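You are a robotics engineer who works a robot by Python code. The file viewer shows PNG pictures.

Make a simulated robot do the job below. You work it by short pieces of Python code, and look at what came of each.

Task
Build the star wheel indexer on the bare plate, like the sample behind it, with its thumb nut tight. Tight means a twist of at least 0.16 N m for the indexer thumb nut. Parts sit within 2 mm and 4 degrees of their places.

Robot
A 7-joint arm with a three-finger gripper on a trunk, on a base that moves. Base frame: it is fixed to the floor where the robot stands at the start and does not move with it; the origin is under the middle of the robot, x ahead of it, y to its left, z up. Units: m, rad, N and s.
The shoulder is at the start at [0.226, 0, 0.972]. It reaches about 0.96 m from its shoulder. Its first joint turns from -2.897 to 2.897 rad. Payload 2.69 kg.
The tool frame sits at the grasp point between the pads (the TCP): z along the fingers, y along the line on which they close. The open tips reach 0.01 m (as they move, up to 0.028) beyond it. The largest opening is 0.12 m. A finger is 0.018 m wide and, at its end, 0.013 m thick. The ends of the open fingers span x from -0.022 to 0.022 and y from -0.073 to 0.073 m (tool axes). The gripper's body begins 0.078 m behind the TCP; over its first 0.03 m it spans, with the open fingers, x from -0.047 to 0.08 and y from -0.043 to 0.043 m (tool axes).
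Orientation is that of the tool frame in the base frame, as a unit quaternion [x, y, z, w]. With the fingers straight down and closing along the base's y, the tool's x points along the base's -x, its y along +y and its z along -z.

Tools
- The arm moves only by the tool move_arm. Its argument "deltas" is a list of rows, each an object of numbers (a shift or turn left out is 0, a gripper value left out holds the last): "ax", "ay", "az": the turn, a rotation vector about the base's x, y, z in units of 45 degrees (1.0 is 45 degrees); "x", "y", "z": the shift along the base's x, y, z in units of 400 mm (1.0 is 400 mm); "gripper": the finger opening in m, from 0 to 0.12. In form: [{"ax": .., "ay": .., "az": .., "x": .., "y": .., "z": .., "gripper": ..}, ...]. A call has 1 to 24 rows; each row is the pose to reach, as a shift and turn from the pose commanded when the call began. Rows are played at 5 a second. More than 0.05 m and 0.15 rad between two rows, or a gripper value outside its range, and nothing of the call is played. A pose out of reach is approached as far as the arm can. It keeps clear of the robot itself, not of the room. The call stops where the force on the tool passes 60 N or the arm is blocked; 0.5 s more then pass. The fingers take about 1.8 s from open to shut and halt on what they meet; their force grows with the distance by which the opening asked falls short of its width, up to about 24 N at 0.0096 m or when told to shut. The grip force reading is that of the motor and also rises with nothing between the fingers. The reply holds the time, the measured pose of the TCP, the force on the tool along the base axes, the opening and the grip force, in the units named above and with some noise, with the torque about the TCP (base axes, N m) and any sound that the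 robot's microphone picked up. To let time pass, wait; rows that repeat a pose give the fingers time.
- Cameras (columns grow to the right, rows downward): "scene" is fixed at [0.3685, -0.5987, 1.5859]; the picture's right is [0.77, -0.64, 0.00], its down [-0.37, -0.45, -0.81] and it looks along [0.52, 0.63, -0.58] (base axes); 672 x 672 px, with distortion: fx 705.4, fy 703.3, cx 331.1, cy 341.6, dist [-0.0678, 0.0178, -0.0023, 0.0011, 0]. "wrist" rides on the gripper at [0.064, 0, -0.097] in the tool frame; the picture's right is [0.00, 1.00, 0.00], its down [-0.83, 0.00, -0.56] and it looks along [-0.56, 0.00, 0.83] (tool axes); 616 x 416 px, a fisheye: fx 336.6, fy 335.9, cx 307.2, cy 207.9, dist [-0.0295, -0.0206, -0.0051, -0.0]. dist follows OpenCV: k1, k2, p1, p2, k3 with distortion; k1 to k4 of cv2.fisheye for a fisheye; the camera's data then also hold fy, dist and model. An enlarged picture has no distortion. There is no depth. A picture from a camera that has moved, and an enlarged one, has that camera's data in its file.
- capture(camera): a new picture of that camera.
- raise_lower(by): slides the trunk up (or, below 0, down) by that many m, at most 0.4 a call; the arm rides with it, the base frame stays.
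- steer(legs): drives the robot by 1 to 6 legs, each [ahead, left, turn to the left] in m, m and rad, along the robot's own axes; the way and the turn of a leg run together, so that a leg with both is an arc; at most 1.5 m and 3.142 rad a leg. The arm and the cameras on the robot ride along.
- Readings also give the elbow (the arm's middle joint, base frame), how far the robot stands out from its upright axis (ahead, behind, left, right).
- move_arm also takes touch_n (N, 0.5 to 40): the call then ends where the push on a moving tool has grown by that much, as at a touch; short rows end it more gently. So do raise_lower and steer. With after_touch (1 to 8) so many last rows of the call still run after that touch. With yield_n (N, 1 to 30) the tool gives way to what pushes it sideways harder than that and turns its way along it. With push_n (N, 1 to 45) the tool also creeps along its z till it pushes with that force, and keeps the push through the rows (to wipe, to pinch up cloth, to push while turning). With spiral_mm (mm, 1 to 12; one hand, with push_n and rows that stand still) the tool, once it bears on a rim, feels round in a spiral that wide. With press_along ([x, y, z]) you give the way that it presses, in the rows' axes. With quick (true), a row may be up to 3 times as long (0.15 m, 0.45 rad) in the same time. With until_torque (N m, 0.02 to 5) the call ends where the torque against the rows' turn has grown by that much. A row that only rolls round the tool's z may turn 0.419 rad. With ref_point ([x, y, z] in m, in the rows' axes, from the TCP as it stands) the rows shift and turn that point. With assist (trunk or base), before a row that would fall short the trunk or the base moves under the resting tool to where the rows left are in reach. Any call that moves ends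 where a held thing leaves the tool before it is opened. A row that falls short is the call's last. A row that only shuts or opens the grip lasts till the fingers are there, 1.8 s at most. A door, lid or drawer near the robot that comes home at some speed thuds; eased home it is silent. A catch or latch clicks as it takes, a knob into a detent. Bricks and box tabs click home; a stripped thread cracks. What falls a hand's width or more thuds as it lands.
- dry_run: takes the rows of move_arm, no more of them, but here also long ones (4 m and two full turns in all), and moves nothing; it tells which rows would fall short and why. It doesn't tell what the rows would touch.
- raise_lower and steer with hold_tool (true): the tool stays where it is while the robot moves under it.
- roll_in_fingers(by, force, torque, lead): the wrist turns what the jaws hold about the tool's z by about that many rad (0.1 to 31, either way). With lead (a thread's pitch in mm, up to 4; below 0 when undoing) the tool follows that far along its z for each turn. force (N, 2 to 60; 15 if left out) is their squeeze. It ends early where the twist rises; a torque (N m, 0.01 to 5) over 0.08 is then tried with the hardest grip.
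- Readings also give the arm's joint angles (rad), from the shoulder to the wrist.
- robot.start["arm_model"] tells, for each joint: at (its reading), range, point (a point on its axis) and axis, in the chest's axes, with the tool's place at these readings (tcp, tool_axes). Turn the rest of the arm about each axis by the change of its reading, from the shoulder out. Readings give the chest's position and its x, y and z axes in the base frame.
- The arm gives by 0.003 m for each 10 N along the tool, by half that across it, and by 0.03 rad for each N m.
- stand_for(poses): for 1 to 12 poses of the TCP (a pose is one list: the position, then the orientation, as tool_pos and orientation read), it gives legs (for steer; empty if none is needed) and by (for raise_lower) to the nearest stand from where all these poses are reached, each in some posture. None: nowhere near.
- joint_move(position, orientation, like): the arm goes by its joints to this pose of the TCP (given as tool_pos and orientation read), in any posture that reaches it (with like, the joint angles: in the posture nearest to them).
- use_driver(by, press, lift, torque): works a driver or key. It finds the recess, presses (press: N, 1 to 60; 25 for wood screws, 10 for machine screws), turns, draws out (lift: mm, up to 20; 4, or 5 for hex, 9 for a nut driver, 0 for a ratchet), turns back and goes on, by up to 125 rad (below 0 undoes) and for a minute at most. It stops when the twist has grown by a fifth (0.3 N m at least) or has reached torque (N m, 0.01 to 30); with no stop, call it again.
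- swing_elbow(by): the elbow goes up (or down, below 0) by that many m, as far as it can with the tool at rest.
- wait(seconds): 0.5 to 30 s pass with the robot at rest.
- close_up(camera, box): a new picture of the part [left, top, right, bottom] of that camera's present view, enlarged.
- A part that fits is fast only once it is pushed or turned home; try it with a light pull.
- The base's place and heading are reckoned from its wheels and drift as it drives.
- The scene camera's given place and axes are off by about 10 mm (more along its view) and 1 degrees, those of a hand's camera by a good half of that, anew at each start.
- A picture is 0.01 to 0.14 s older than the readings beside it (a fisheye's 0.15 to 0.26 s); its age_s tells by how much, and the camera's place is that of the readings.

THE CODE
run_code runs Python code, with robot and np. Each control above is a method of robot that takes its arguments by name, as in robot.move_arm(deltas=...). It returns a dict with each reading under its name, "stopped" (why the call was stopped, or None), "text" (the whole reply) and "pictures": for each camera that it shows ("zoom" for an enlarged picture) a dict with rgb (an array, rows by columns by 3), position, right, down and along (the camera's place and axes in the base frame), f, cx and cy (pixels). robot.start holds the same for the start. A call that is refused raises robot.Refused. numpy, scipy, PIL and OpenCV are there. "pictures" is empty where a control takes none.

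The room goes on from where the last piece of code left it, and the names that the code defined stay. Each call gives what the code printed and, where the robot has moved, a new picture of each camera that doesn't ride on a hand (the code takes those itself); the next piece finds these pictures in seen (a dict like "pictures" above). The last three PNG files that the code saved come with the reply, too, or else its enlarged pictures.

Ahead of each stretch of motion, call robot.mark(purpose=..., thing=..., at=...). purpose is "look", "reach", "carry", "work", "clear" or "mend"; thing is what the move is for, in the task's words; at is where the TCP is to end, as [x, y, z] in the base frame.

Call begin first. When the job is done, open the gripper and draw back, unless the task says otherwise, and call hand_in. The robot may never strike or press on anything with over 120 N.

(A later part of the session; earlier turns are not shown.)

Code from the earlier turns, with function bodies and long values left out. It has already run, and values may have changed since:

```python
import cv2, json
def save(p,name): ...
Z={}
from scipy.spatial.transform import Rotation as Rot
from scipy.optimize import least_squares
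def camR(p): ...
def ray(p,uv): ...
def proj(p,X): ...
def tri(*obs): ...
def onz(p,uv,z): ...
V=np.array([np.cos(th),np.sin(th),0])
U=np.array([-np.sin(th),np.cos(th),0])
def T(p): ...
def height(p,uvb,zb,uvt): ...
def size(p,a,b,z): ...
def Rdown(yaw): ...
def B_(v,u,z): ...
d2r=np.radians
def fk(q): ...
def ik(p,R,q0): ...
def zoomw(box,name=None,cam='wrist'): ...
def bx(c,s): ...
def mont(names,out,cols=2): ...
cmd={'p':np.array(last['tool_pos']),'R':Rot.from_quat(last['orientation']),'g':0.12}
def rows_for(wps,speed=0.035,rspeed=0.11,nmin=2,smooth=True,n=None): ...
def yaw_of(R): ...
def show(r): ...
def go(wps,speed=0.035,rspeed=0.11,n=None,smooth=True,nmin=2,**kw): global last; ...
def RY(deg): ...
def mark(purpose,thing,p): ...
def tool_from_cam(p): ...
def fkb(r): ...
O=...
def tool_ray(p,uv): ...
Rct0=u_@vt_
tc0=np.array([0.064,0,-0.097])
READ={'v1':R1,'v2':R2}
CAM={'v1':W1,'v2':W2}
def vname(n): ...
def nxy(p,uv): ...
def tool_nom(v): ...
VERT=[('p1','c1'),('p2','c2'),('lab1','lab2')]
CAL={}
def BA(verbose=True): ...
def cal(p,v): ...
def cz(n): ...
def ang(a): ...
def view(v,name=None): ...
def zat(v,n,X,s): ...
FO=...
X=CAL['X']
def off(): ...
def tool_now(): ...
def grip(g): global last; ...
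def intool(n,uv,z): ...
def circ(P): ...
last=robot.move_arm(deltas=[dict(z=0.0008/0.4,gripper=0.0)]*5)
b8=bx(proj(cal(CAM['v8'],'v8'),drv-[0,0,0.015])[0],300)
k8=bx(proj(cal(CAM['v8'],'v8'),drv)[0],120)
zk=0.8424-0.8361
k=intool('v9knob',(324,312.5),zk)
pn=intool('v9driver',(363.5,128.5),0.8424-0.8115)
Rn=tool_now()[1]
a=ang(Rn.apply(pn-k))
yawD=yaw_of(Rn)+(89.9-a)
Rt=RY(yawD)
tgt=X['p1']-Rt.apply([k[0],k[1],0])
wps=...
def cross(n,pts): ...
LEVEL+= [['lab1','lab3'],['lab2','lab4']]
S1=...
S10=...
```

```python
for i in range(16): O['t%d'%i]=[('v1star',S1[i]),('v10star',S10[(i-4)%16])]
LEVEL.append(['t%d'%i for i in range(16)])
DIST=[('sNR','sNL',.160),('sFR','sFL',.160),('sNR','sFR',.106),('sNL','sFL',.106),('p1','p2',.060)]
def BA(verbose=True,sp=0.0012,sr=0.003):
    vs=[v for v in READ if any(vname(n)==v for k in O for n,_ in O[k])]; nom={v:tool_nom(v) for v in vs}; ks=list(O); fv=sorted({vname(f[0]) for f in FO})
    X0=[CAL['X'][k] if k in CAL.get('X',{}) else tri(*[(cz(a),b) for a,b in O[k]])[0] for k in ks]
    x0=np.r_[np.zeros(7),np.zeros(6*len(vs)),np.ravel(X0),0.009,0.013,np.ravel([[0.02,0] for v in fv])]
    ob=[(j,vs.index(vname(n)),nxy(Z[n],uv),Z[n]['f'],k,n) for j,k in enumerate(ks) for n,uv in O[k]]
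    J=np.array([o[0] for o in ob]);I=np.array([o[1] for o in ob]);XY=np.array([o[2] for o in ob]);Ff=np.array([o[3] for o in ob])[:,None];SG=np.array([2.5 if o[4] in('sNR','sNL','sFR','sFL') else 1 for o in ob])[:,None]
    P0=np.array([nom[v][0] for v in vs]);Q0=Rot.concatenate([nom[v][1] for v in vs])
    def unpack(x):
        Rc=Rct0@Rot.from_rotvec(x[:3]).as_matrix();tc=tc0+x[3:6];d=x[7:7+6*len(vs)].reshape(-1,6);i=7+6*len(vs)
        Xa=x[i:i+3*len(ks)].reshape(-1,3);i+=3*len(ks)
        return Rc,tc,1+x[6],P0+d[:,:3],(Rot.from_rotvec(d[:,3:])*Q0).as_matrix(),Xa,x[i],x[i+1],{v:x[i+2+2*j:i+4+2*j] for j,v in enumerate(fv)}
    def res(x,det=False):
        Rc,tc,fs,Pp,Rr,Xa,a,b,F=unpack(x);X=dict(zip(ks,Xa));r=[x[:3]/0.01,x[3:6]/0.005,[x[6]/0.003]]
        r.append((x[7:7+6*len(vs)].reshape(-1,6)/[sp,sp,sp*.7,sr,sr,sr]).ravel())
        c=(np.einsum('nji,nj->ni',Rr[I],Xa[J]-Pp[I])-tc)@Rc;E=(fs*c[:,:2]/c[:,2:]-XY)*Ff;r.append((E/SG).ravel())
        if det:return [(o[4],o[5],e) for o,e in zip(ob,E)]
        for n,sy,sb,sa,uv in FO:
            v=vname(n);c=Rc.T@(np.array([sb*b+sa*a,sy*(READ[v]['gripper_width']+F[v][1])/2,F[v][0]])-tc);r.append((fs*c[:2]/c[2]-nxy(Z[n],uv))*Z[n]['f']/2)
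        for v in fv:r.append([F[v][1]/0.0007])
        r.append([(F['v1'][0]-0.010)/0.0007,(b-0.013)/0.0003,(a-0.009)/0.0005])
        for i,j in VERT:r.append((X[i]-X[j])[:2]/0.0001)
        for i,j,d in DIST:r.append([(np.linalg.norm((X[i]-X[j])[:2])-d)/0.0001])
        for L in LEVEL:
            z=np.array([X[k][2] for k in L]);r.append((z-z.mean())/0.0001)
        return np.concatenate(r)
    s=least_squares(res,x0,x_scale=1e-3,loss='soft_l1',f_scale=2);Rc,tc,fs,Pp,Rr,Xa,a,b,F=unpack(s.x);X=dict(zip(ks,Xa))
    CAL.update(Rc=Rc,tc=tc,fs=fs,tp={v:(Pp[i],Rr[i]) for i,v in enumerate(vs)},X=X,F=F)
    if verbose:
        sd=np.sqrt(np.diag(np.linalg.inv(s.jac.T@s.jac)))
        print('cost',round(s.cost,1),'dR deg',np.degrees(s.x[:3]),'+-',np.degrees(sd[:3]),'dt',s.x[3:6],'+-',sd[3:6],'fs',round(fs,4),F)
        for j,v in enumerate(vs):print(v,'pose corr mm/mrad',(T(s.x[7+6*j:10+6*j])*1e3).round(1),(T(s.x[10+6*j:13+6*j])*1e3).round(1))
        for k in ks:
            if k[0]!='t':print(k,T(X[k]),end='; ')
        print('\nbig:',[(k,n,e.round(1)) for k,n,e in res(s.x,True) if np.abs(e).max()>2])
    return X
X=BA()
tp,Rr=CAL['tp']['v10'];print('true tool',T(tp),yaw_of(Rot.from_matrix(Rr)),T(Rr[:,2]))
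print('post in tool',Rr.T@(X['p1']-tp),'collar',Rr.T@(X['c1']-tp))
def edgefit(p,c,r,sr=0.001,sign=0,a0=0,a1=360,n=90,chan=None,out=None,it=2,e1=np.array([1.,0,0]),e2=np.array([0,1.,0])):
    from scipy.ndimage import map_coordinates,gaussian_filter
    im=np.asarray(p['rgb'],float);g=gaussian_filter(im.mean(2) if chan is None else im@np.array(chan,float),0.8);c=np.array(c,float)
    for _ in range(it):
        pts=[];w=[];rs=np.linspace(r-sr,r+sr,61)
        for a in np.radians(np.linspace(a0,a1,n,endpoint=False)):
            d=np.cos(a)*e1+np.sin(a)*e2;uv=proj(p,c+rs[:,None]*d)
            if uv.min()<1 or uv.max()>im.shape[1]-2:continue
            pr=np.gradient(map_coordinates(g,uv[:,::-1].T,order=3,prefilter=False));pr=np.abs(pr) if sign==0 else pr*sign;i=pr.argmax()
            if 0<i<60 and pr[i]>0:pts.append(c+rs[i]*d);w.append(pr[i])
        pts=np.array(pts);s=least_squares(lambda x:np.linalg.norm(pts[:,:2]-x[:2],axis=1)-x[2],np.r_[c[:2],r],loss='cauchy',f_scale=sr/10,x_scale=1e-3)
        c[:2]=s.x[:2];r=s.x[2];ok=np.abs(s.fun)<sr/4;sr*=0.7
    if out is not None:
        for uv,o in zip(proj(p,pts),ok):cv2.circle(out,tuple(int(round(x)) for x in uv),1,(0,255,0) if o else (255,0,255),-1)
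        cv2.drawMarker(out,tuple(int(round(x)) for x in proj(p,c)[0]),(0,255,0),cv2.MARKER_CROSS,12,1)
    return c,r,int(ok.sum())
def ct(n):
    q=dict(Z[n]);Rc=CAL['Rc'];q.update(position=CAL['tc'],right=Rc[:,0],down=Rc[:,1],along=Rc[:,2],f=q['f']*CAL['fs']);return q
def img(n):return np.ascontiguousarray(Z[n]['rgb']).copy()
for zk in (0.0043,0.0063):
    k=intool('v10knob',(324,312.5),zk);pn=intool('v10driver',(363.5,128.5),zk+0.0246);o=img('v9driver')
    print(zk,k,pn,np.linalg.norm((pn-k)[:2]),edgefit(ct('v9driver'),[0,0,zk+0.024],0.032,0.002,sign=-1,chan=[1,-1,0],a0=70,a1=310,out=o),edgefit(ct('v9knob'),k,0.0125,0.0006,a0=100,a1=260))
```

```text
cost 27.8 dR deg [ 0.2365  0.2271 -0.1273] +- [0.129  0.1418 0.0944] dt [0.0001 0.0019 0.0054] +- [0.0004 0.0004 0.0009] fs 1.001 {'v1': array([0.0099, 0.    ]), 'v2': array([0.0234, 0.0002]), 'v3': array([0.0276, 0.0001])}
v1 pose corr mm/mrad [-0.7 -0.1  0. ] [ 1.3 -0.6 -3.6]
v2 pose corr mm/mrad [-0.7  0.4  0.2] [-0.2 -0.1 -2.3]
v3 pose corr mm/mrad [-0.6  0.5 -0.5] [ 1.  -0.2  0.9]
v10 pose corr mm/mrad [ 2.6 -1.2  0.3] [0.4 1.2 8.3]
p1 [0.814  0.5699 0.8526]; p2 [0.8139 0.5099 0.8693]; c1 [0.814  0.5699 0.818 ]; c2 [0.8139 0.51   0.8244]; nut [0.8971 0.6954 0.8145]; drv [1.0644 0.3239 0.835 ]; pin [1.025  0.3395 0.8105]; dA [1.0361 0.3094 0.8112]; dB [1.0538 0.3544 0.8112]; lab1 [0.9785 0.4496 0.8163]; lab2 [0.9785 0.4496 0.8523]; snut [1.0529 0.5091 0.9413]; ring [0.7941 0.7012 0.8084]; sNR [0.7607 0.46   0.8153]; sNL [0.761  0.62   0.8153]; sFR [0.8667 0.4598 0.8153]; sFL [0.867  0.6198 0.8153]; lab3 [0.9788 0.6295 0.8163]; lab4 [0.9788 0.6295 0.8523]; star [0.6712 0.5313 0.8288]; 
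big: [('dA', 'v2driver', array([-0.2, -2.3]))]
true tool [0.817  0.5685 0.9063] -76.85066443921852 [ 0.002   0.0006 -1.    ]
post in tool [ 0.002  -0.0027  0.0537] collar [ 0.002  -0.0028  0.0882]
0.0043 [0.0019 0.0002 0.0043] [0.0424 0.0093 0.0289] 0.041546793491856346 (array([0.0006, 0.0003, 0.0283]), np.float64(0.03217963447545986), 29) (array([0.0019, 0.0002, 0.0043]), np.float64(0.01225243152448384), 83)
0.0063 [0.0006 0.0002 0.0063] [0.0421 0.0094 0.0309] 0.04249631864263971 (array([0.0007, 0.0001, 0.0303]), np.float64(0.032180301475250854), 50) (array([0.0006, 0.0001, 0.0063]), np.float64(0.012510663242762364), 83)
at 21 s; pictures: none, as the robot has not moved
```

```python
def ortho(p,c,half,res=0.00005):
    n=int(round(half/res));g=np.arange(-n,n+1)*res;a,b=np.meshgrid(g,g)
    P=c+a.reshape(-1,1)*(-U)+b.reshape(-1,1)*(-V);uv=proj(p,P).reshape(2*n+1,2*n+1,2).astype(np.float32)
    return cv2.remap(np.ascontiguousarray(p['rgb']),uv[...,0],uv[...,1],cv2.INTER_CUBIC)
def track(v,k,ref=None,half=0.005,search=0.005,size=44):
    if ref is None: ref=O[k][-1]
    zat(v,k,X[k],size);n=v+k;pr=cz(ref[0]);c=onz(pr,ref[1],X[k][2])
    A=ortho(pr,c,half);Bm=ortho(cz(n),X[k],half+search)
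    m=cv2.matchTemplate(cv2.cvtColor(Bm,cv2.COLOR_RGB2GRAY),cv2.cvtColor(A,cv2.COLOR_RGB2GRAY),cv2.TM_CCOEFF_NORMED);_,mx,_,l=cv2.minMaxLoc(m)
    d=(np.array(l)-(m.shape[0]-1)/2)*0.00005;uv=proj(cz(n),X[k]-d[0]*U-d[1]*V)[0]
    im=img(n);cv2.drawMarker(im,tuple(int(round(x)) for x in uv),(0,255,0),cv2.MARKER_CROSS,14,1)
    print(k,'ncc %.2f'%mx,'shift mm',d*1e3);return (n,tuple(uv)),im
def pnp(v,obs,sp=0.003,sr=0.003,ref=None):
    p0,R0=tool_nom(v)
    if ref: 
        a,b=tool_nom(ref);p0=p0+CAL['tp'][ref][0]-a;R0=Rot.from_matrix(CAL['tp'][ref][1])*b.inv()*R0
    def res(x):
        R=(Rot.from_rotvec(x[3:])*R0).as_matrix();r=[x[:3]/sp,x[3:]/sr]
        for k,(n,uv) in obs.items():
            c=CAL['Rc'].T@(R.T@(X[k]-p0-x[:3])-CAL['tc']);r.append((CAL['fs']*c[:2]/c[2]-nxy(Z[n],uv))*Z[n]['f']/1.5)
        return np.concatenate(r)
    s=least_squares(res,np.zeros(6),x_scale=1e-3,loss='soft_l1');R=Rot.from_rotvec(s.x[3:])*R0;CAL['tp'][v]=(p0+s.x[:3],R.as_matrix())
    print(v,'true tool',T(p0+s.x[:3]),'yaw %.2f'%yaw_of(R),T(R.as_matrix()[:,2]),'res px',(s.fun[6:]*1.5).round(1));return CAL['tp'][v]
hole=np.array([0.0007,0.0001,0.0423])
d=X['p1']+[0,0,0.004]-(tp+Rr@hole);print(T(d))
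r=go([(cmd['p']+d,Rot.from_euler('z',d2r(-0.7))*cmd['R'],None)],n=3)
view('v11');ob={};ims=[]
for k_ in ('sNL','sFL'):
    ob[k_],im=track('v11',k_);ims.append(im)
ob['p2'],im=track('v11','p2',half=0.0035);ims.append(im)
ob['star'],im=track('v11','star',half=0.007);ims.append(im)
mont(ims,'m1');tp,Rr=pnp('v11',ob,ref='v10');print('to go',T(X['p1']-(tp+Rr@hole)))
```

```text
[-0.0031  0.0007 -0.0074]
t 21.9 stop None T [0.8119 0.571  0.9   ] yaw -77.85 zaxis [ 0.0008  0.0018 -1.    ] F [-0.2, -0.7, -1.3] M [-0.01, 0.02, 0.0] w 0.0254 24.2
   q [0.152, 1.95, -1.485, 1.684, -1.187, 1.607, -0.241] elbow [0.7649 0.2141 1.1113] cmd [0.812  0.5698 0.9006] base [0.2932, 0.1085, -0.501]
v11 tool est [0.8122 0.5705 0.9002] yaw -77.82 [ 0.0028  0.0009 -1.    ]
sNL ncc 0.99 shift mm [-0.95  0.  ]
sFL ncc 0.97 shift mm [-1.2  0.5]
p2 ncc 0.83 shift mm [-2.1  0.2]
star ncc 0.99 shift mm [-1.45 -1.  ]
v11 true tool [0.8124 0.5696 0.9012] yaw -77.95 [ 0.0011  0.0001 -1.    ] res px [ 0.5 -0.2 -0.7 -0.1  0.2  0.7 -0.1 -0.4]
to go [ 0.0016 -0.0004 -0.0063]
at 22 s; pictures: scene, v11p2.png, v11star.png, m1.png
```

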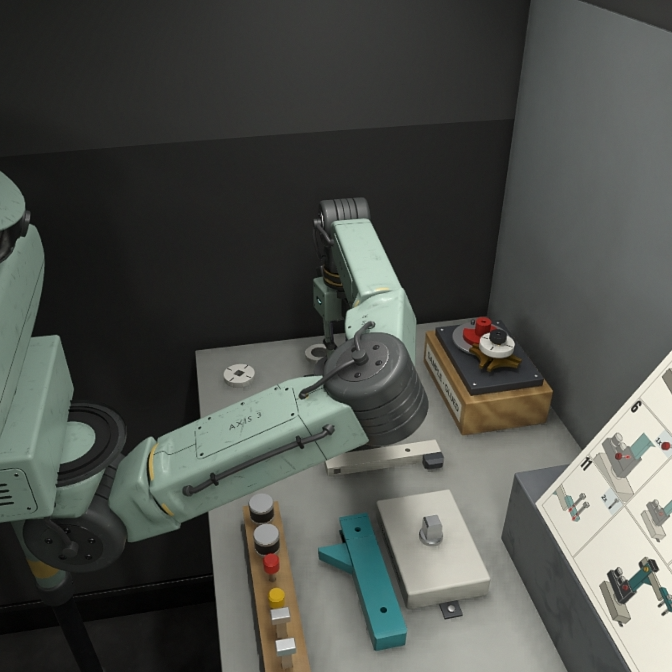

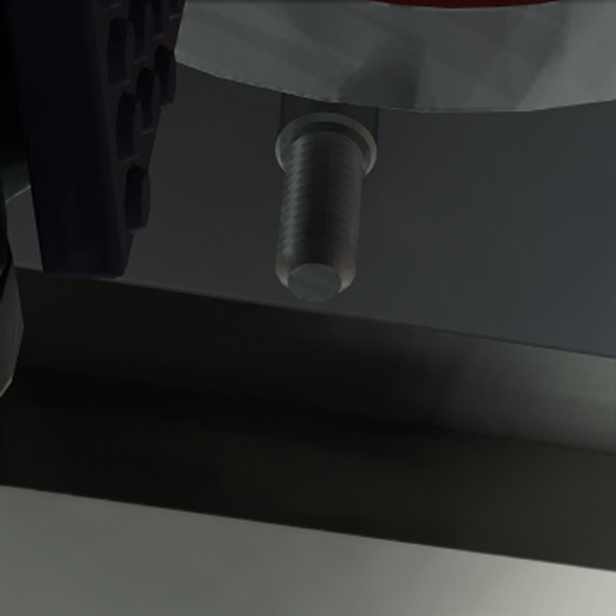

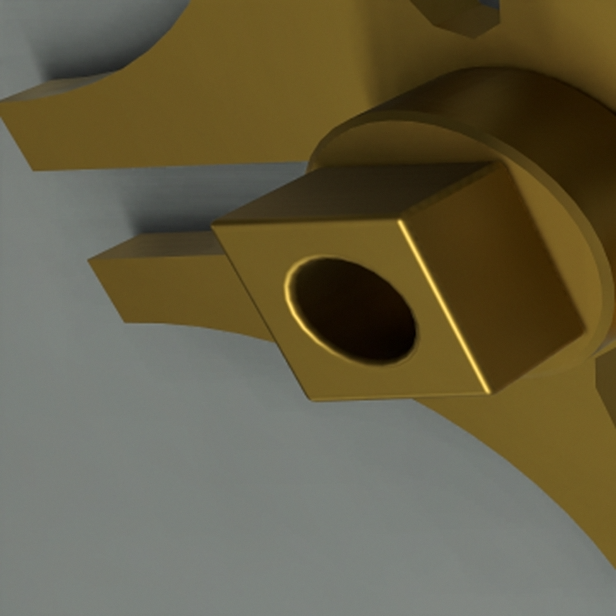

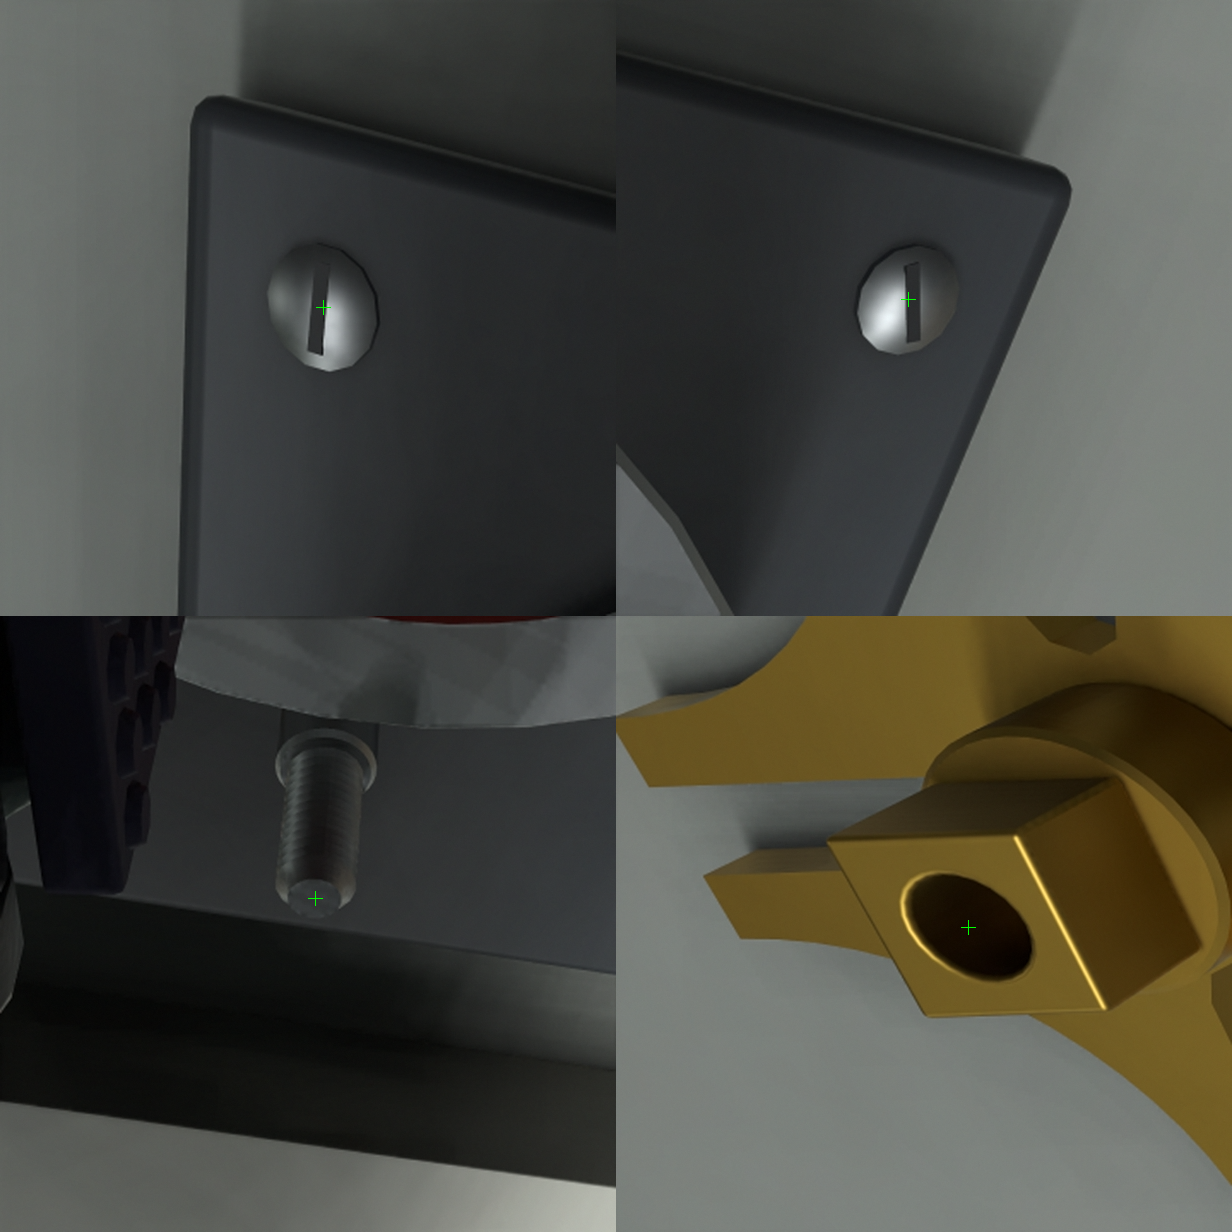

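```python
def settle():
    global last
    last=robot.wait(seconds=0.5);show(last)
settle()
def locate(v,ks,ref=None):
    view(v);ob={};ims=[]
    for k_ in ks:
        ob[k_],im=track(v,k_,half={'p2':0.0035,'star':0.007}.get(k_,0.005));ims.append(cv2.resize(im,(400,400),interpolation=cv2.INTER_AREA))
    mont(ims,'m1',3);OB[v]=ob;return pnp(v,ob,ref=ref)
OB={}
tp,Rr=locate('v12',['sNL','sFL','p2','star']);print('to go',T(X['p1']-(tp+Rr@hole)))
```

```text
t 22.4 stop None T [0.8119 0.5709 0.9   ] yaw -77.85 zaxis [ 0.0017  0.0036 -1.    ] F [0.0, -0.1, -2.2] M [-0.03, 0.04, 0.01] w 0.0254 23.5
   q [0.152, 1.95, -1.485, 1.684, -1.187, 1.607, -0.241] elbow [0.7703 0.2129 1.1083] cmd [0.812  0.5698 0.9006] base [0.2932, 0.1085, -0.501]
   > mean force: [0.17, -0.08, -1.84]
v12 tool est [0.8122 0.5706 0.9002] yaw -77.82 [ 0.0028  0.0009 -1.    ]
sNL ncc 0.98 shift mm [ 0.45 -1.5 ]
sFL ncc 0.97 shift mm [ 0.3 -1.8]
p2 ncc 0.75 shift mm [ 0.6 -1.6]
star ncc 0.99 shift mm [ 0.5  -1.65]
v12 true tool [0.8107 0.571  0.8999] yaw -77.88 [ 0.001  -0.0003 -1.    ] res px [ 0.4 -0.5 -0.7  0.1  0.3  0.4 -0.   0. ]
to go [ 0.0033 -0.0018 -0.005 ]
at 22 s; pictures: scene, v12p2.png, v12star.png, m1.png
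```

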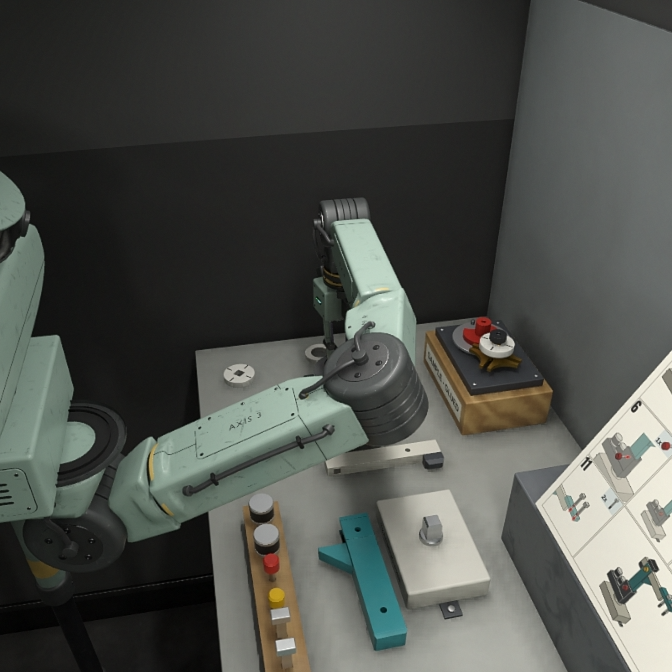

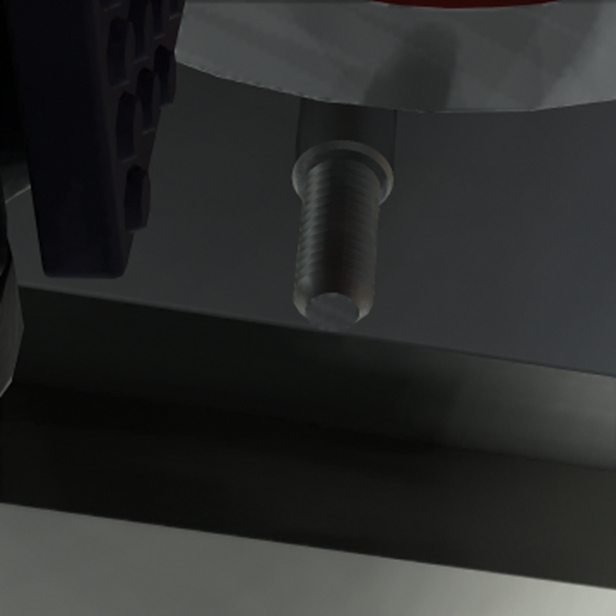

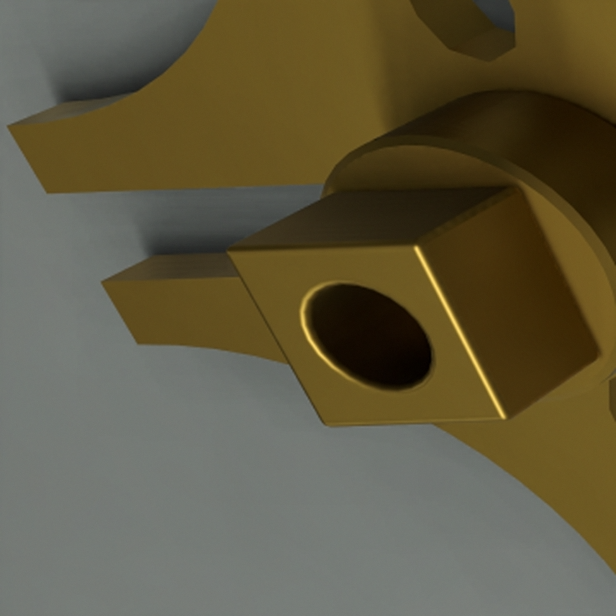

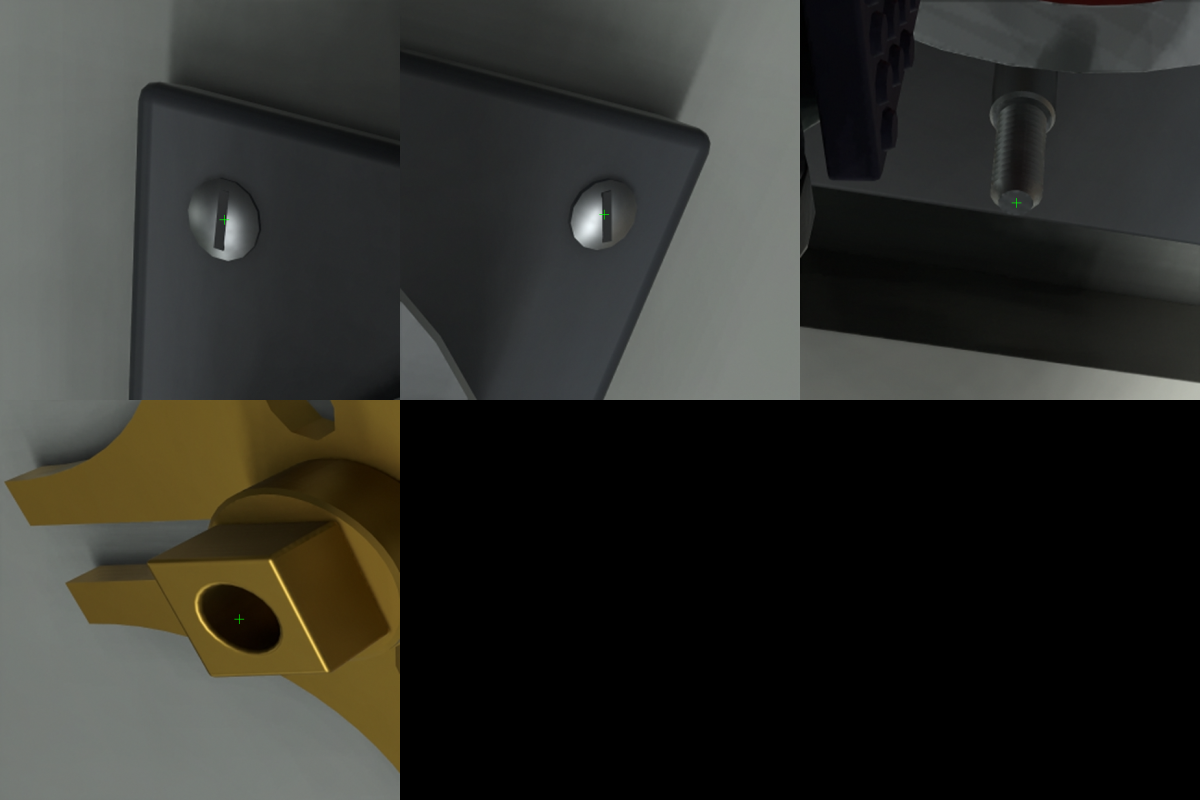

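```python
import inspect
for k_,o in OB['v12'].items():O[k_].append(o)
LOOSE={'v1':1.5,'v2':1.5,'v3':2,'v10':12}
def BA(verbose=True,sp=0.0005,sr=0.0015):
    vs=[v for v in READ if any(vname(n)==v for k in O for n,_ in O[k])]; nom={v:tool_nom(v) for v in vs}; ks=list(O); fv=sorted({vname(f[0]) for f in FO})
    X0=[CAL['X'][k] if k in CAL.get('X',{}) else tri(*[(cz(a),b) for a,b in O[k]])[0] for k in ks]
    x0=np.r_[np.zeros(7),np.zeros(6*len(vs)),np.ravel(X0),0.009,0.013,np.ravel([[0.02,0] for v in fv])]
    ob=[(j,vs.index(vname(n)),nxy(Z[n],uv),Z[n]['f'],k,n) for j,k in enumerate(ks) for n,uv in O[k]]
    J=np.array([o[0] for o in ob]);I=np.array([o[1] for o in ob]);XY=np.array([o[2] for o in ob]);Ff=np.array([o[3] for o in ob])[:,None];SG=np.array([2.0 if o[4] in('sNR','sNL','sFR','sFL') else 1 for o in ob])[:,None]
    P0=np.array([nom[v][0] for v in vs]);Q0=Rot.concatenate([nom[v][1] for v in vs]);LW=np.array([LOOSE.get(v,1) for v in vs])[:,None]
    def unpack(x):
        Rc=Rct0@Rot.from_rotvec(x[:3]).as_matrix();tc=tc0+x[3:6];d=x[7:7+6*len(vs)].reshape(-1,6);i=7+6*len(vs)
        Xa=x[i:i+3*len(ks)].reshape(-1,3);i+=3*len(ks)
        return Rc,tc,1+x[6],P0+d[:,:3],(Rot.from_rotvec(d[:,3:])*Q0).as_matrix(),Xa,x[i],x[i+1],{v:x[i+2+2*j:i+4+2*j] for j,v in enumerate(fv)}
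    def res(x,det=False):
        Rc,tc,fs,Pp,Rr,Xa,a,b,F=unpack(x);X=dict(zip(ks,Xa));r=[x[:3]/0.01,x[3:6]/0.005,[x[6]/0.003]]
        r.append((x[7:7+6*len(vs)].reshape(-1,6)/[sp,sp,sp,sr,sr,sr]/LW).ravel())
        c=(np.einsum('nji,nj->ni',Rr[I],Xa[J]-Pp[I])-tc)@Rc;E=(fs*c[:,:2]/c[:,2:]-XY)*Ff;r.append((E/SG).ravel())
        if det:return [(o[4],o[5],e) for o,e in zip(ob,E)]
        for n,sy,sb,sa,uv in FO:
            v=vname(n);c=Rc.T@(np.array([sb*b+sa*a,sy*(READ[v]['gripper_width']+F[v][1])/2,F[v][0]])-tc);r.append((fs*c[:2]/c[2]-nxy(Z[n],uv))*Z[n]['f']/2)
        for v in fv:r.append([F[v][1]/0.0007])
        r.append([(F['v1'][0]-0.010)/0.0007,(b-0.013)/0.0003,(a-0.009)/0.0005])
        for i,j in VERT:r.append((X[i]-X[j])[:2]/0.0001)
        for i,j,d in DIST:r.append([(np.linalg.norm((X[i]-X[j])[:2])-d)/0.0001])
        for L in LEVEL:
            z=np.array([X[k][2] for k in L]);r.append((z-z.mean())/0.0001)
        return np.concatenate(r)
    s=least_squares(res,x0,x_scale=1e-3,loss='soft_l1',f_scale=2);Rc,tc,fs,Pp,Rr,Xa,a,b,F=unpack(s.x);X=dict(zip(ks,Xa))
    CAL.update(Rc=Rc,tc=tc,fs=fs,tp={v:(Pp[i],Rr[i]) for i,v in enumerate(vs)},X=X,F=F)
    if verbose:
        sd=np.sqrt(np.diag(np.linalg.inv(s.jac.T@s.jac)))
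        print('cost',round(s.cost,1),'dR deg',np.degrees(s.x[:3]),'+-',np.degrees(sd[:3]),'dt',s.x[3:6],'+-',sd[3:6],'fs',round(fs,4))
        for j,v in enumerate(vs):print(v,'pose corr mm/mrad',(T(s.x[7+6*j:10+6*j])*1e3).round(1),(T(s.x[10+6*j:13+6*j])*1e3).round(1))
        for k in ks:
            if k[0]!='t':print(k,T(X[k]),end='; ')
        print('\nbig:',[(k,n,e.round(1)) for k,n,e in res(s.x,True) if np.abs(e).max()>2])
    return X
X=BA();tp,Rr=CAL['tp']['v12'];d=X['p1']+[0,0,0.002]-(tp+Rr@hole);print('to go',T(d))
r=go([(cmd['p']+d*[.85,.85,1],None,None)],n=2);settle()
tp,Rr=locate('v13',['sNL','sFL','p2','star']);print('to go',T(X['p1']-(tp+Rr@hole)))
```

```text
cost 22.6 dR deg [ 0.1393  0.1272 -0.0683] +- [0.1304 0.1149 0.0855] dt [0.0003 0.0022 0.0055] +- [0.0005 0.0003 0.0009] fs 1.0016
v1 pose corr mm/mrad [ 0.1 -0.3  0. ] [ 1.2 -0.3 -2.1]
v2 pose corr mm/mrad [ 0.3 -0.   0.4] [ 0.4  0.1 -1. ]
v3 pose corr mm/mrad [-0.   0.3 -0.2] [ 0.8 -0.4  1.3]
v10 pose corr mm/mrad [ 4.  -1.7  0.5] [2.8 0.5 9.7]
v12 pose corr mm/mrad [-0.2  0.1 -0.1] [-0.1  0.5  0.3]
p1 [0.8153 0.5695 0.8526]; p2 [0.8152 0.5095 0.8694]; c1 [0.8153 0.5695 0.8181]; c2 [0.8152 0.5095 0.8246]; nut [0.8986 0.695  0.8144]; drv [1.0647 0.3238 0.8361]; pin [1.0256 0.3392 0.8115]; dA [1.0366 0.3093 0.8123]; dB [1.0543 0.3542 0.8122]; lab1 [0.9797 0.4491 0.8168]; lab2 [0.9797 0.4491 0.8527]; snut [1.054  0.5086 0.9417]; ring [0.7956 0.7008 0.8082]; sNR [0.762  0.4595 0.8154]; sNL [0.7624 0.6195 0.8154]; sFR [0.868  0.4593 0.8154]; sFL [0.8685 0.6193 0.8154]; lab3 [0.9798 0.6289 0.8168]; lab4 [0.9798 0.6289 0.8527]; star [0.6725 0.5308 0.8287]; 
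big: [('dA', 'v2driver', array([-0.1, -2.4]))]
to go [ 0.0033 -0.0019 -0.0032]
t 23.0 stop None T [0.8142 0.5693 0.8958] yaw -77.85 zaxis [ 0.0035  0.0028 -1.    ] F [0.6, 0.9, -2.8] M [0.01, -0.01, 0.0] w 0.0254 24.2
   q [0.155, 1.943, -1.491, 1.686, -1.192, 1.602, -0.246] elbow [0.7699 0.2089 1.1043] cmd [0.8148 0.5682 0.8974] base [0.2931, 0.1085, -0.501]
t 23.5 stop None T [0.8141 0.5694 0.8958] yaw -77.85 zaxis [-0.001   0.0027 -1.    ] F [-1.5, 0.2, -1.8] M [0.01, 0.01, 0.0] w 0.0254 23.7
   q [0.155, 1.943, -1.491, 1.686, -1.192, 1.602, -0.246] elbow [0.7699 0.2089 1.1043] cmd [0.8148 0.5682 0.8974] base [0.2932, 0.1085, -0.501]
   > mean force: [0.41, 0.09, -1.45]
v13 tool est [0.8139 0.5693 0.8955] yaw -77.74 [ 0.0002  0.0006 -1.    ]
sNL ncc 0.99 shift mm [-0.1   0.85]
sFL ncc 1.00 shift mm [-0.3   1.05]
p2 ncc 0.91 shift mm [-0.7  0.7]
star ncc 1.00 shift mm [-0.05  0.65]
v13 true tool [0.8146 0.5692 0.8959] yaw -77.82 [ 0.0021  0.0002 -1.    ] res px [ 0.3 -0.5 -0.5 -0.  -0.1  0.9  0.3 -0.2]
to go [ 0.0007 -0.0004 -0.001 ]
at 24 s; pictures: scene, v13p2.png, v13star.png, m1.png
```

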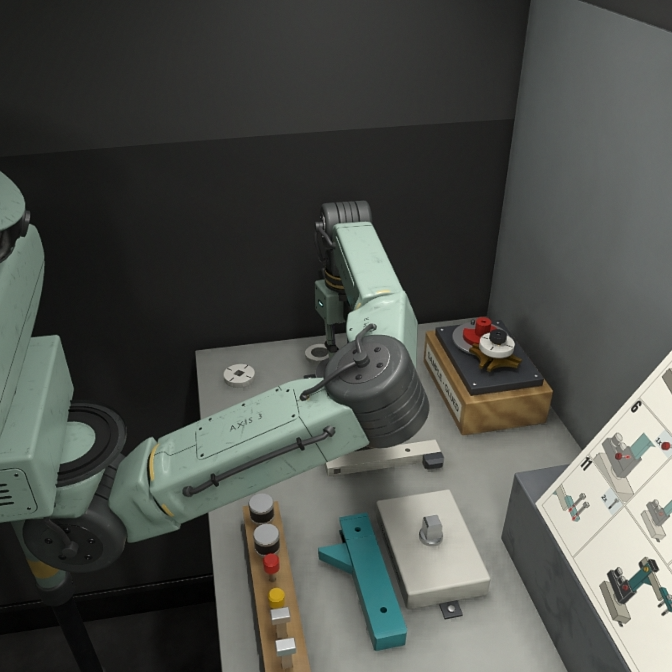

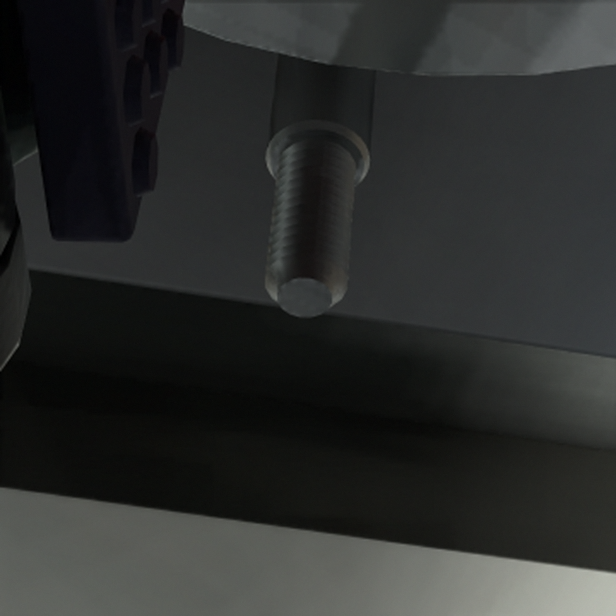

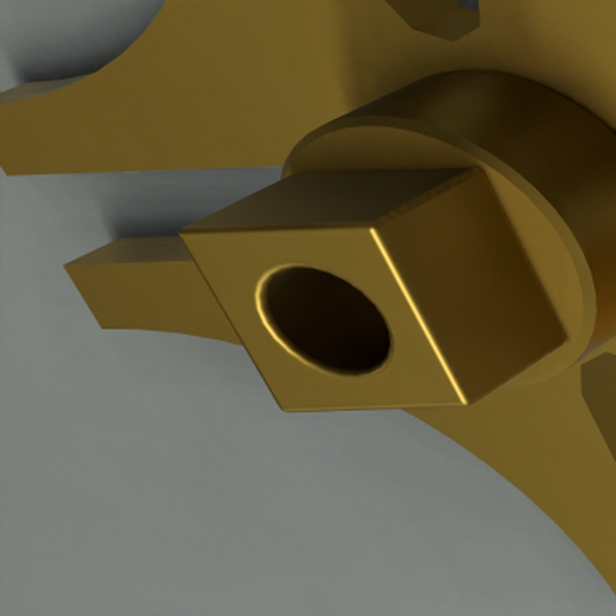

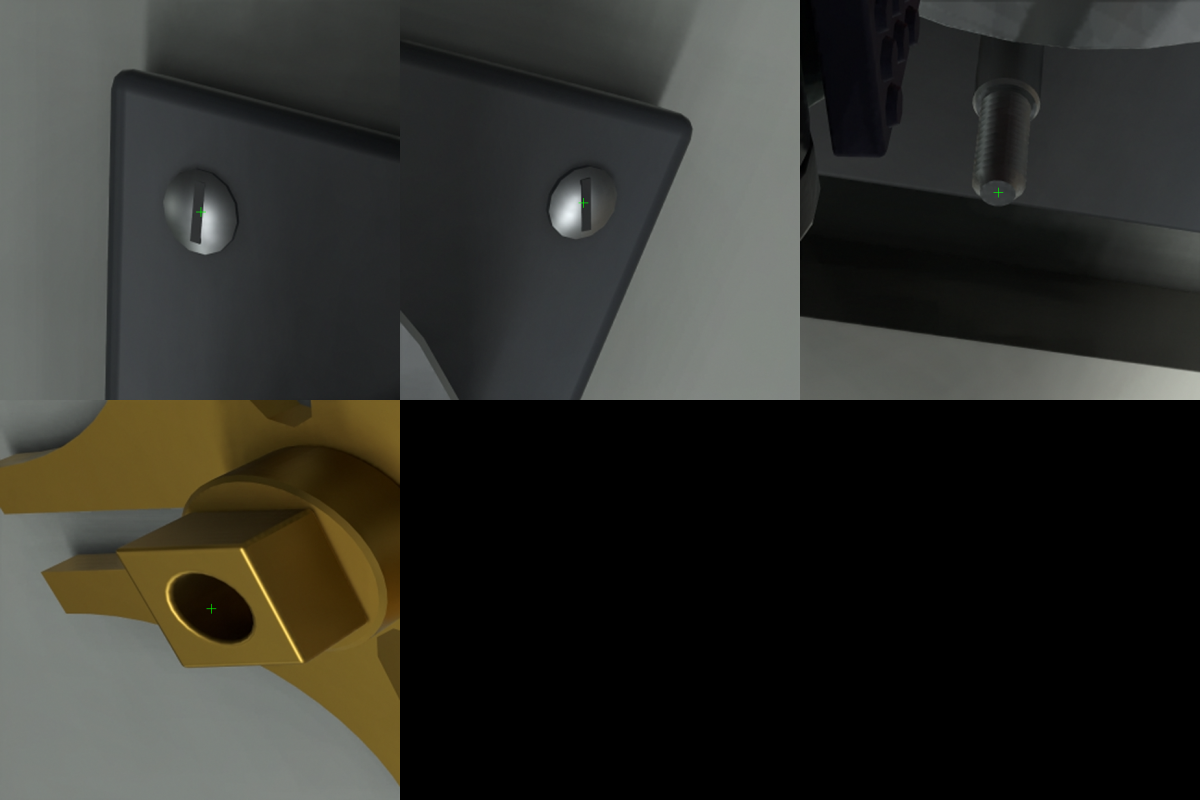

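```python
c0=cmd['p']+B_(0.0005,-0.0003,0)
r=go([(c0+[0,0,-0.003],None,None),(c0+[0,0,-0.038],None,None)],speed=0.004,touch_n=8)
print(T(tool_now()[0]))
view('v14');zoomw(b8,'v14driver');zoomw(k8,'v14knob')
```

```text
t 26.7 stop stopped in row 12: the force on the tool changed by as much as was asked; the commanded pose now lies on the row's line, as far along as the tool got T [0.8157 0.5692 0.8625] yaw -77.85 zaxis [-0.0018  0.0008 -1.    ] F [0.2, 1.0, 0.4] M [0.01, -0.02, 0.03] w 0.0254 24.1
   q [0.159, 1.902, -1.534, 1.721, -1.237, 1.553, -0.232] elbow [0.7756 0.2085 1.0915] cmd [0.8157 0.5692 0.8625] base [0.2932, 0.1085, -0.501]
   > stopped in row 12: the force on the tool changed by as much as was asked; the commanded pose now lies on the row's line, as far along as the tool got
[0.8149 0.5691 0.8621]
v14 tool est [0.8149 0.5691 0.8621] yaw -77.76 [-0.0009  0.0034 -1.    ]
at 27 s; pictures: scene, w.png, v14driver.png, v14knob.png
```

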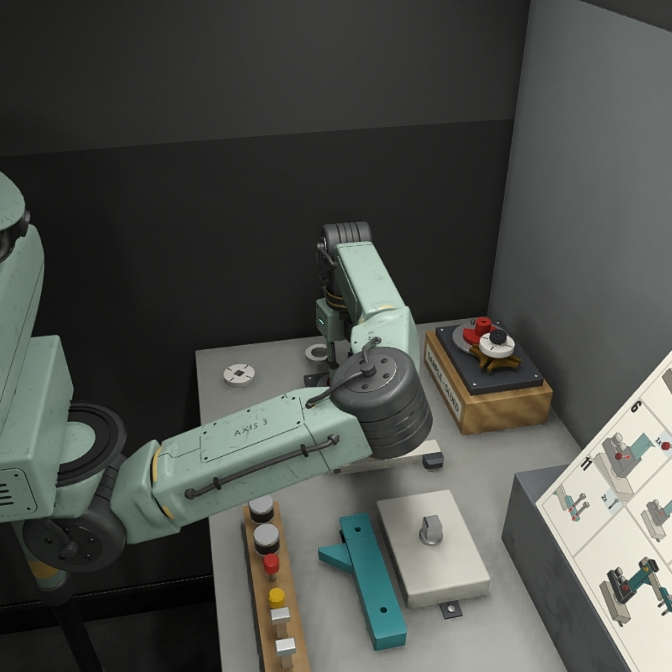

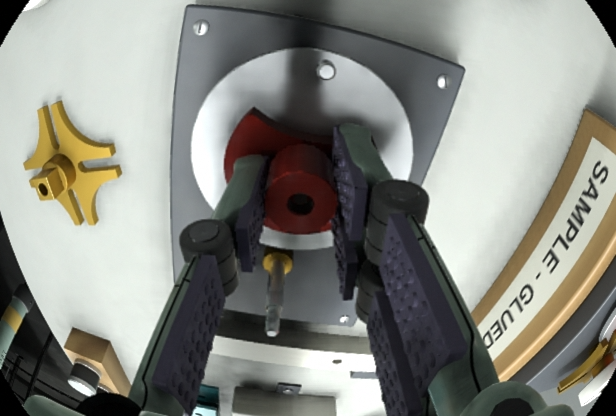

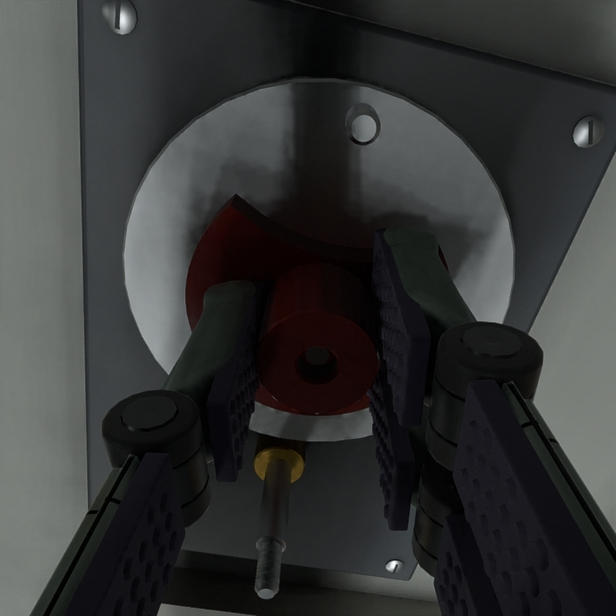

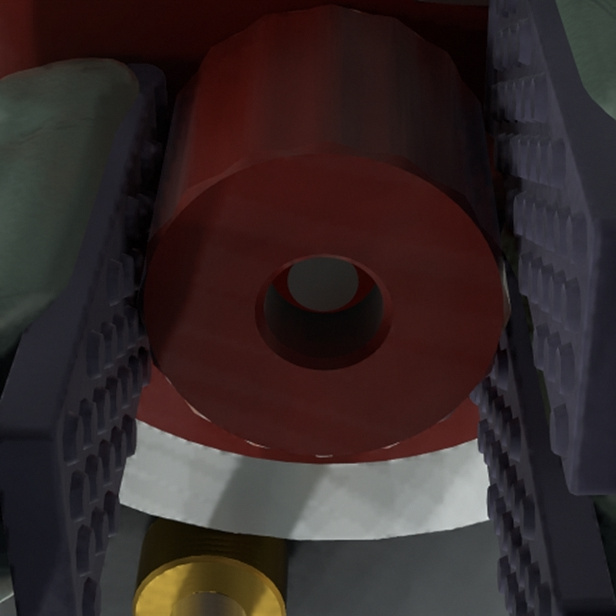

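```python
for k_,o in OB['v13'].items():O[k_].append(o)
X=BA(False)
tips=np.array([X['t%d'%i] for i in range(16)]);sc=tips.mean(0);print('star centre',T(sc),T(X['star']))
aa=np.array([ang(t-sc) for t in tips]);starang=np.degrees(np.angle(np.exp(4j*np.radians(aa)).mean()))/4;print('slot angle',starang,np.linalg.norm((tips-sc)[:,:2],axis=1).round(4))
p=cz('v13star');o,d=ray(p,(567,338));top=onz(p,(467,403),X['star'][2]);t=((top-o)[:2]@d[:2])/(d[:2]@d[:2]);print('hub top z',(o+t*d)[2])
sq=[onz(p,uv,X['star'][2]) for uv in [(179,234),(372,229),(467,404),(284,412)]];print([round(np.linalg.norm(sq[i]-sq[i-1]),4) for i in range(4)],[round(ang(sq[i]-sq[i-1]),1) for i in range(4)],T(np.mean(sq,0)))
p=cz('v10star');o,d=ray(p,(551,340));top=onz(p,(542,347),sc[2]);t=((top-o)[:2]@d[:2])/(d[:2]@d[:2]);print('table z',(o+t*d)[2])
p=cz('v1dial')
for zz in (0.809,0.811):
    sq=[onz(p,uv,zz) for uv in [(305,265),(373,323),(301,389),(234,331)]];print([round(np.linalg.norm(sq[i]-sq[i-1]),4) for i in range(4)],[round(ang(sq[i]-sq[i-1]),1) for i in range(4)],T(np.mean(sq,0)))
```

```text
star centre [0.6724 0.531  0.8046] [0.6723 0.5309 0.8287]
slot angle 14.410688816345633 [0.0437 0.0427 0.0427 0.0436 0.0436 0.0425 0.0427 0.0436 0.0436 0.0429 0.0425 0.0437 0.0437 0.0426 0.0426 0.0435]
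hub top z 0.816738049714959
[np.float64(0.0145), np.float64(0.0143), np.float64(0.0142), np.float64(0.0144)] [np.float64(104.6), np.float64(13.8), np.float64(-75.3), np.float64(-165.0)] [0.6724 0.5308 0.8287]
table z 0.7998213946935334
[np.float64(0.0154), np.float64(0.0154), np.float64(0.0158), np.float64(0.0156)] [np.float64(137.5), np.float64(48.6), np.float64(-42.0), np.float64(-132.7)] [0.6416 0.6643 0.809 ]
[np.float64(0.0153), np.float64(0.0153), np.float64(0.0157), np.float64(0.0155)] [np.float64(137.5), np.float64(48.6), np.float64(-42.0), np.float64(-132.7)] [0.6406 0.6639 0.811 ]
at 27 s; pictures: none, as the robot has not moved
```

```python
mark('clear','red drive wheel of the indexer',cmd['p']+[0,0,0.04])
grip(0.038)
sc=(sc+X['star'])/2;tgt=np.array([sc[0],sc[1],0.849]);o_=off();print(T(o_))
mark('reach','star wheel',tgt)
yawS=starang-90
r=go([(cmd['p']+[0,0,0.033],None,None),(B_(0.785,0.565,0.908),None,None),(B_(0.70,0.537,0.898),RY(yawS),0.034),(tgt+o_+[0,0,0.022],None,0.03),(tgt+o_,None,0.027)],speed=0.022)
view('v15');zat('v15','star',X['star']-[0,0,0.012],260);zat('v15','hub',X['star'],110)
```

```text
t 27.4 stop None T [0.8154 0.5677 0.8635] yaw -78.10 zaxis [-0.001   0.0027 -1.    ] F [0.1, 0.2, 0.4] M [-0.03, 0.0, -0.01] w 0.0375 0.1
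   q [0.159, 1.904, -1.536, 1.717, -1.237, 1.555, -0.229] elbow [0.7725 0.2079 1.0946] cmd [0.8157 0.5692 0.8625] base [0.2932, 0.1085, -0.501]
   > mean force: [-0.41, 0.2, 0.12]
[-0.0009  0.001  -0.0001]
t 30.3 stop None T [0.6713 0.5319 0.8474] yaw -76.06 zaxis [ 0.0063 -0.0006 -1.    ] F [0.6, 0.5, -0.3] M [0.01, 0.0, 0.0] w 0.0274 0.0
   q [0.225, 1.897, -1.419, 2.171, -1.222, 1.511, 0.133] elbow [0.7697 0.1878 1.0937] cmd [0.6714 0.5319 0.8489] base [0.2932, 0.1085, -0.501]
v15 tool est [0.672  0.5329 0.8475] yaw -76.08 [ 0.0053 -0.0013 -1.    ]
at 30 s; pictures: scene, w.png, v15star.png, v15hub.png
```

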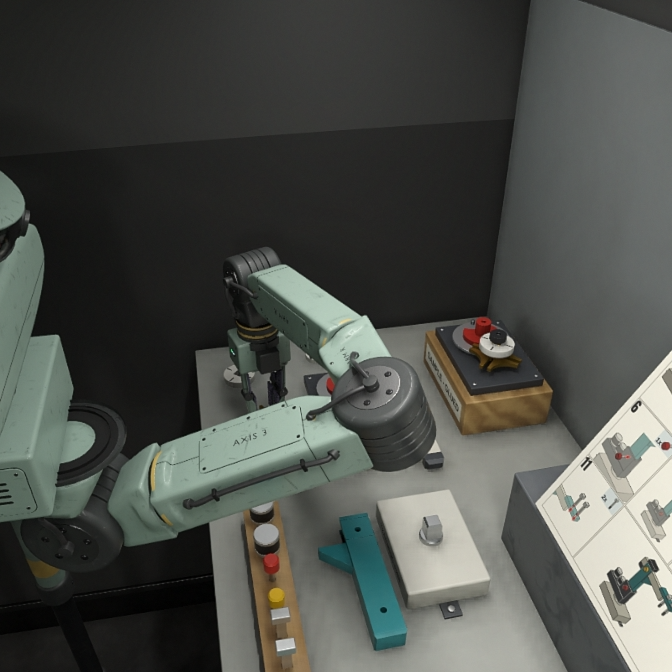

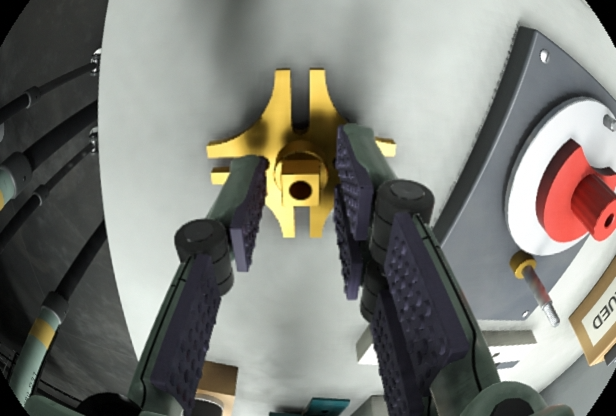

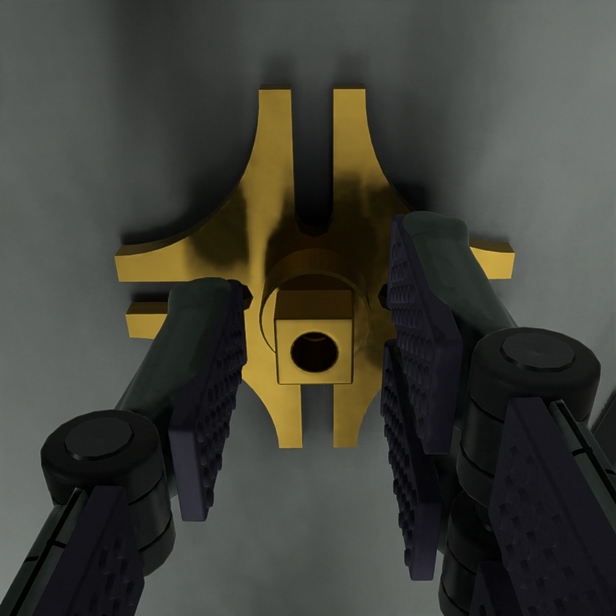

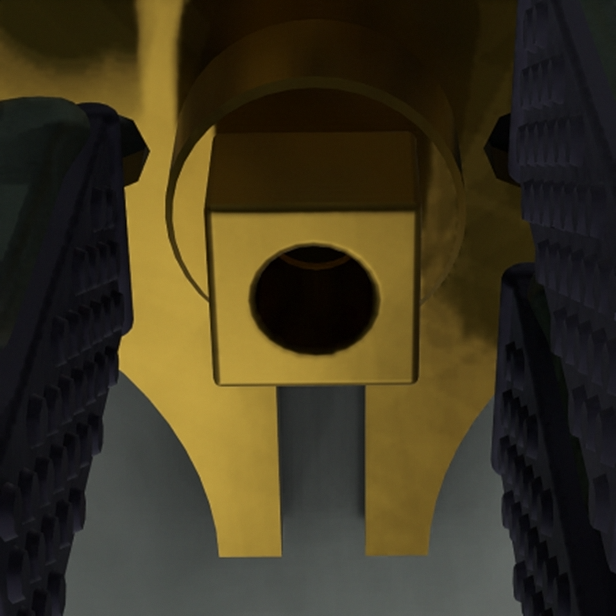

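```python
for zz in (0.0188,0.021):
    print(intool('v15hub',(315,299),zz),np.linalg.norm(intool('v15hub',(205,209),zz)-intool('v15hub',(421,209),zz)))
d=B_(0.0004,-0.0011,0.0003)
last=robot.move_arm(deltas=[dict(x=d[0]/.4,y=d[1]/.4,z=d[2]/.4,gripper=0.0)]*3);cmd['p']=cmd['p']+d;cmd['g']=0.0;show(last)
view('v16');bS=bx(proj(cal(CAM['v16'],'v16'),X['star']-[0,0,0.012])[0],260);kS=bx(proj(cal(CAM['v16'],'v16'),X['star'])[0],110);zoomw(bS,'v16star');zoomw(kS,'v16hub')
```

```text
[-0.0012  0.      0.0188] 0.014593175517155756
[-0.0025  0.      0.021 ] 0.01488414106328747
t 30.9 stop None T [0.6715 0.5311 0.8486] yaw -76.06 zaxis [ 0.0053  0.002  -1.    ] F [0.2, 0.0, -0.5] M [0.08, 0.06, 0.0] w 0.0155 19.0
   q [0.232, 1.897, -1.417, 2.175, -1.222, 1.511, 0.131] elbow [0.7706 0.184  1.0937] cmd [0.6718 0.5308 0.8492] base [0.2932, 0.1085, -0.501]
   > mean force: [-0.07, 0.42, 0.06]
v16 tool est [0.6727 0.5309 0.8477] yaw -76.12 [ 0.006  -0.0009 -1.    ]
at 31 s; pictures: scene, w.png, v16star.png, v16hub.png
```

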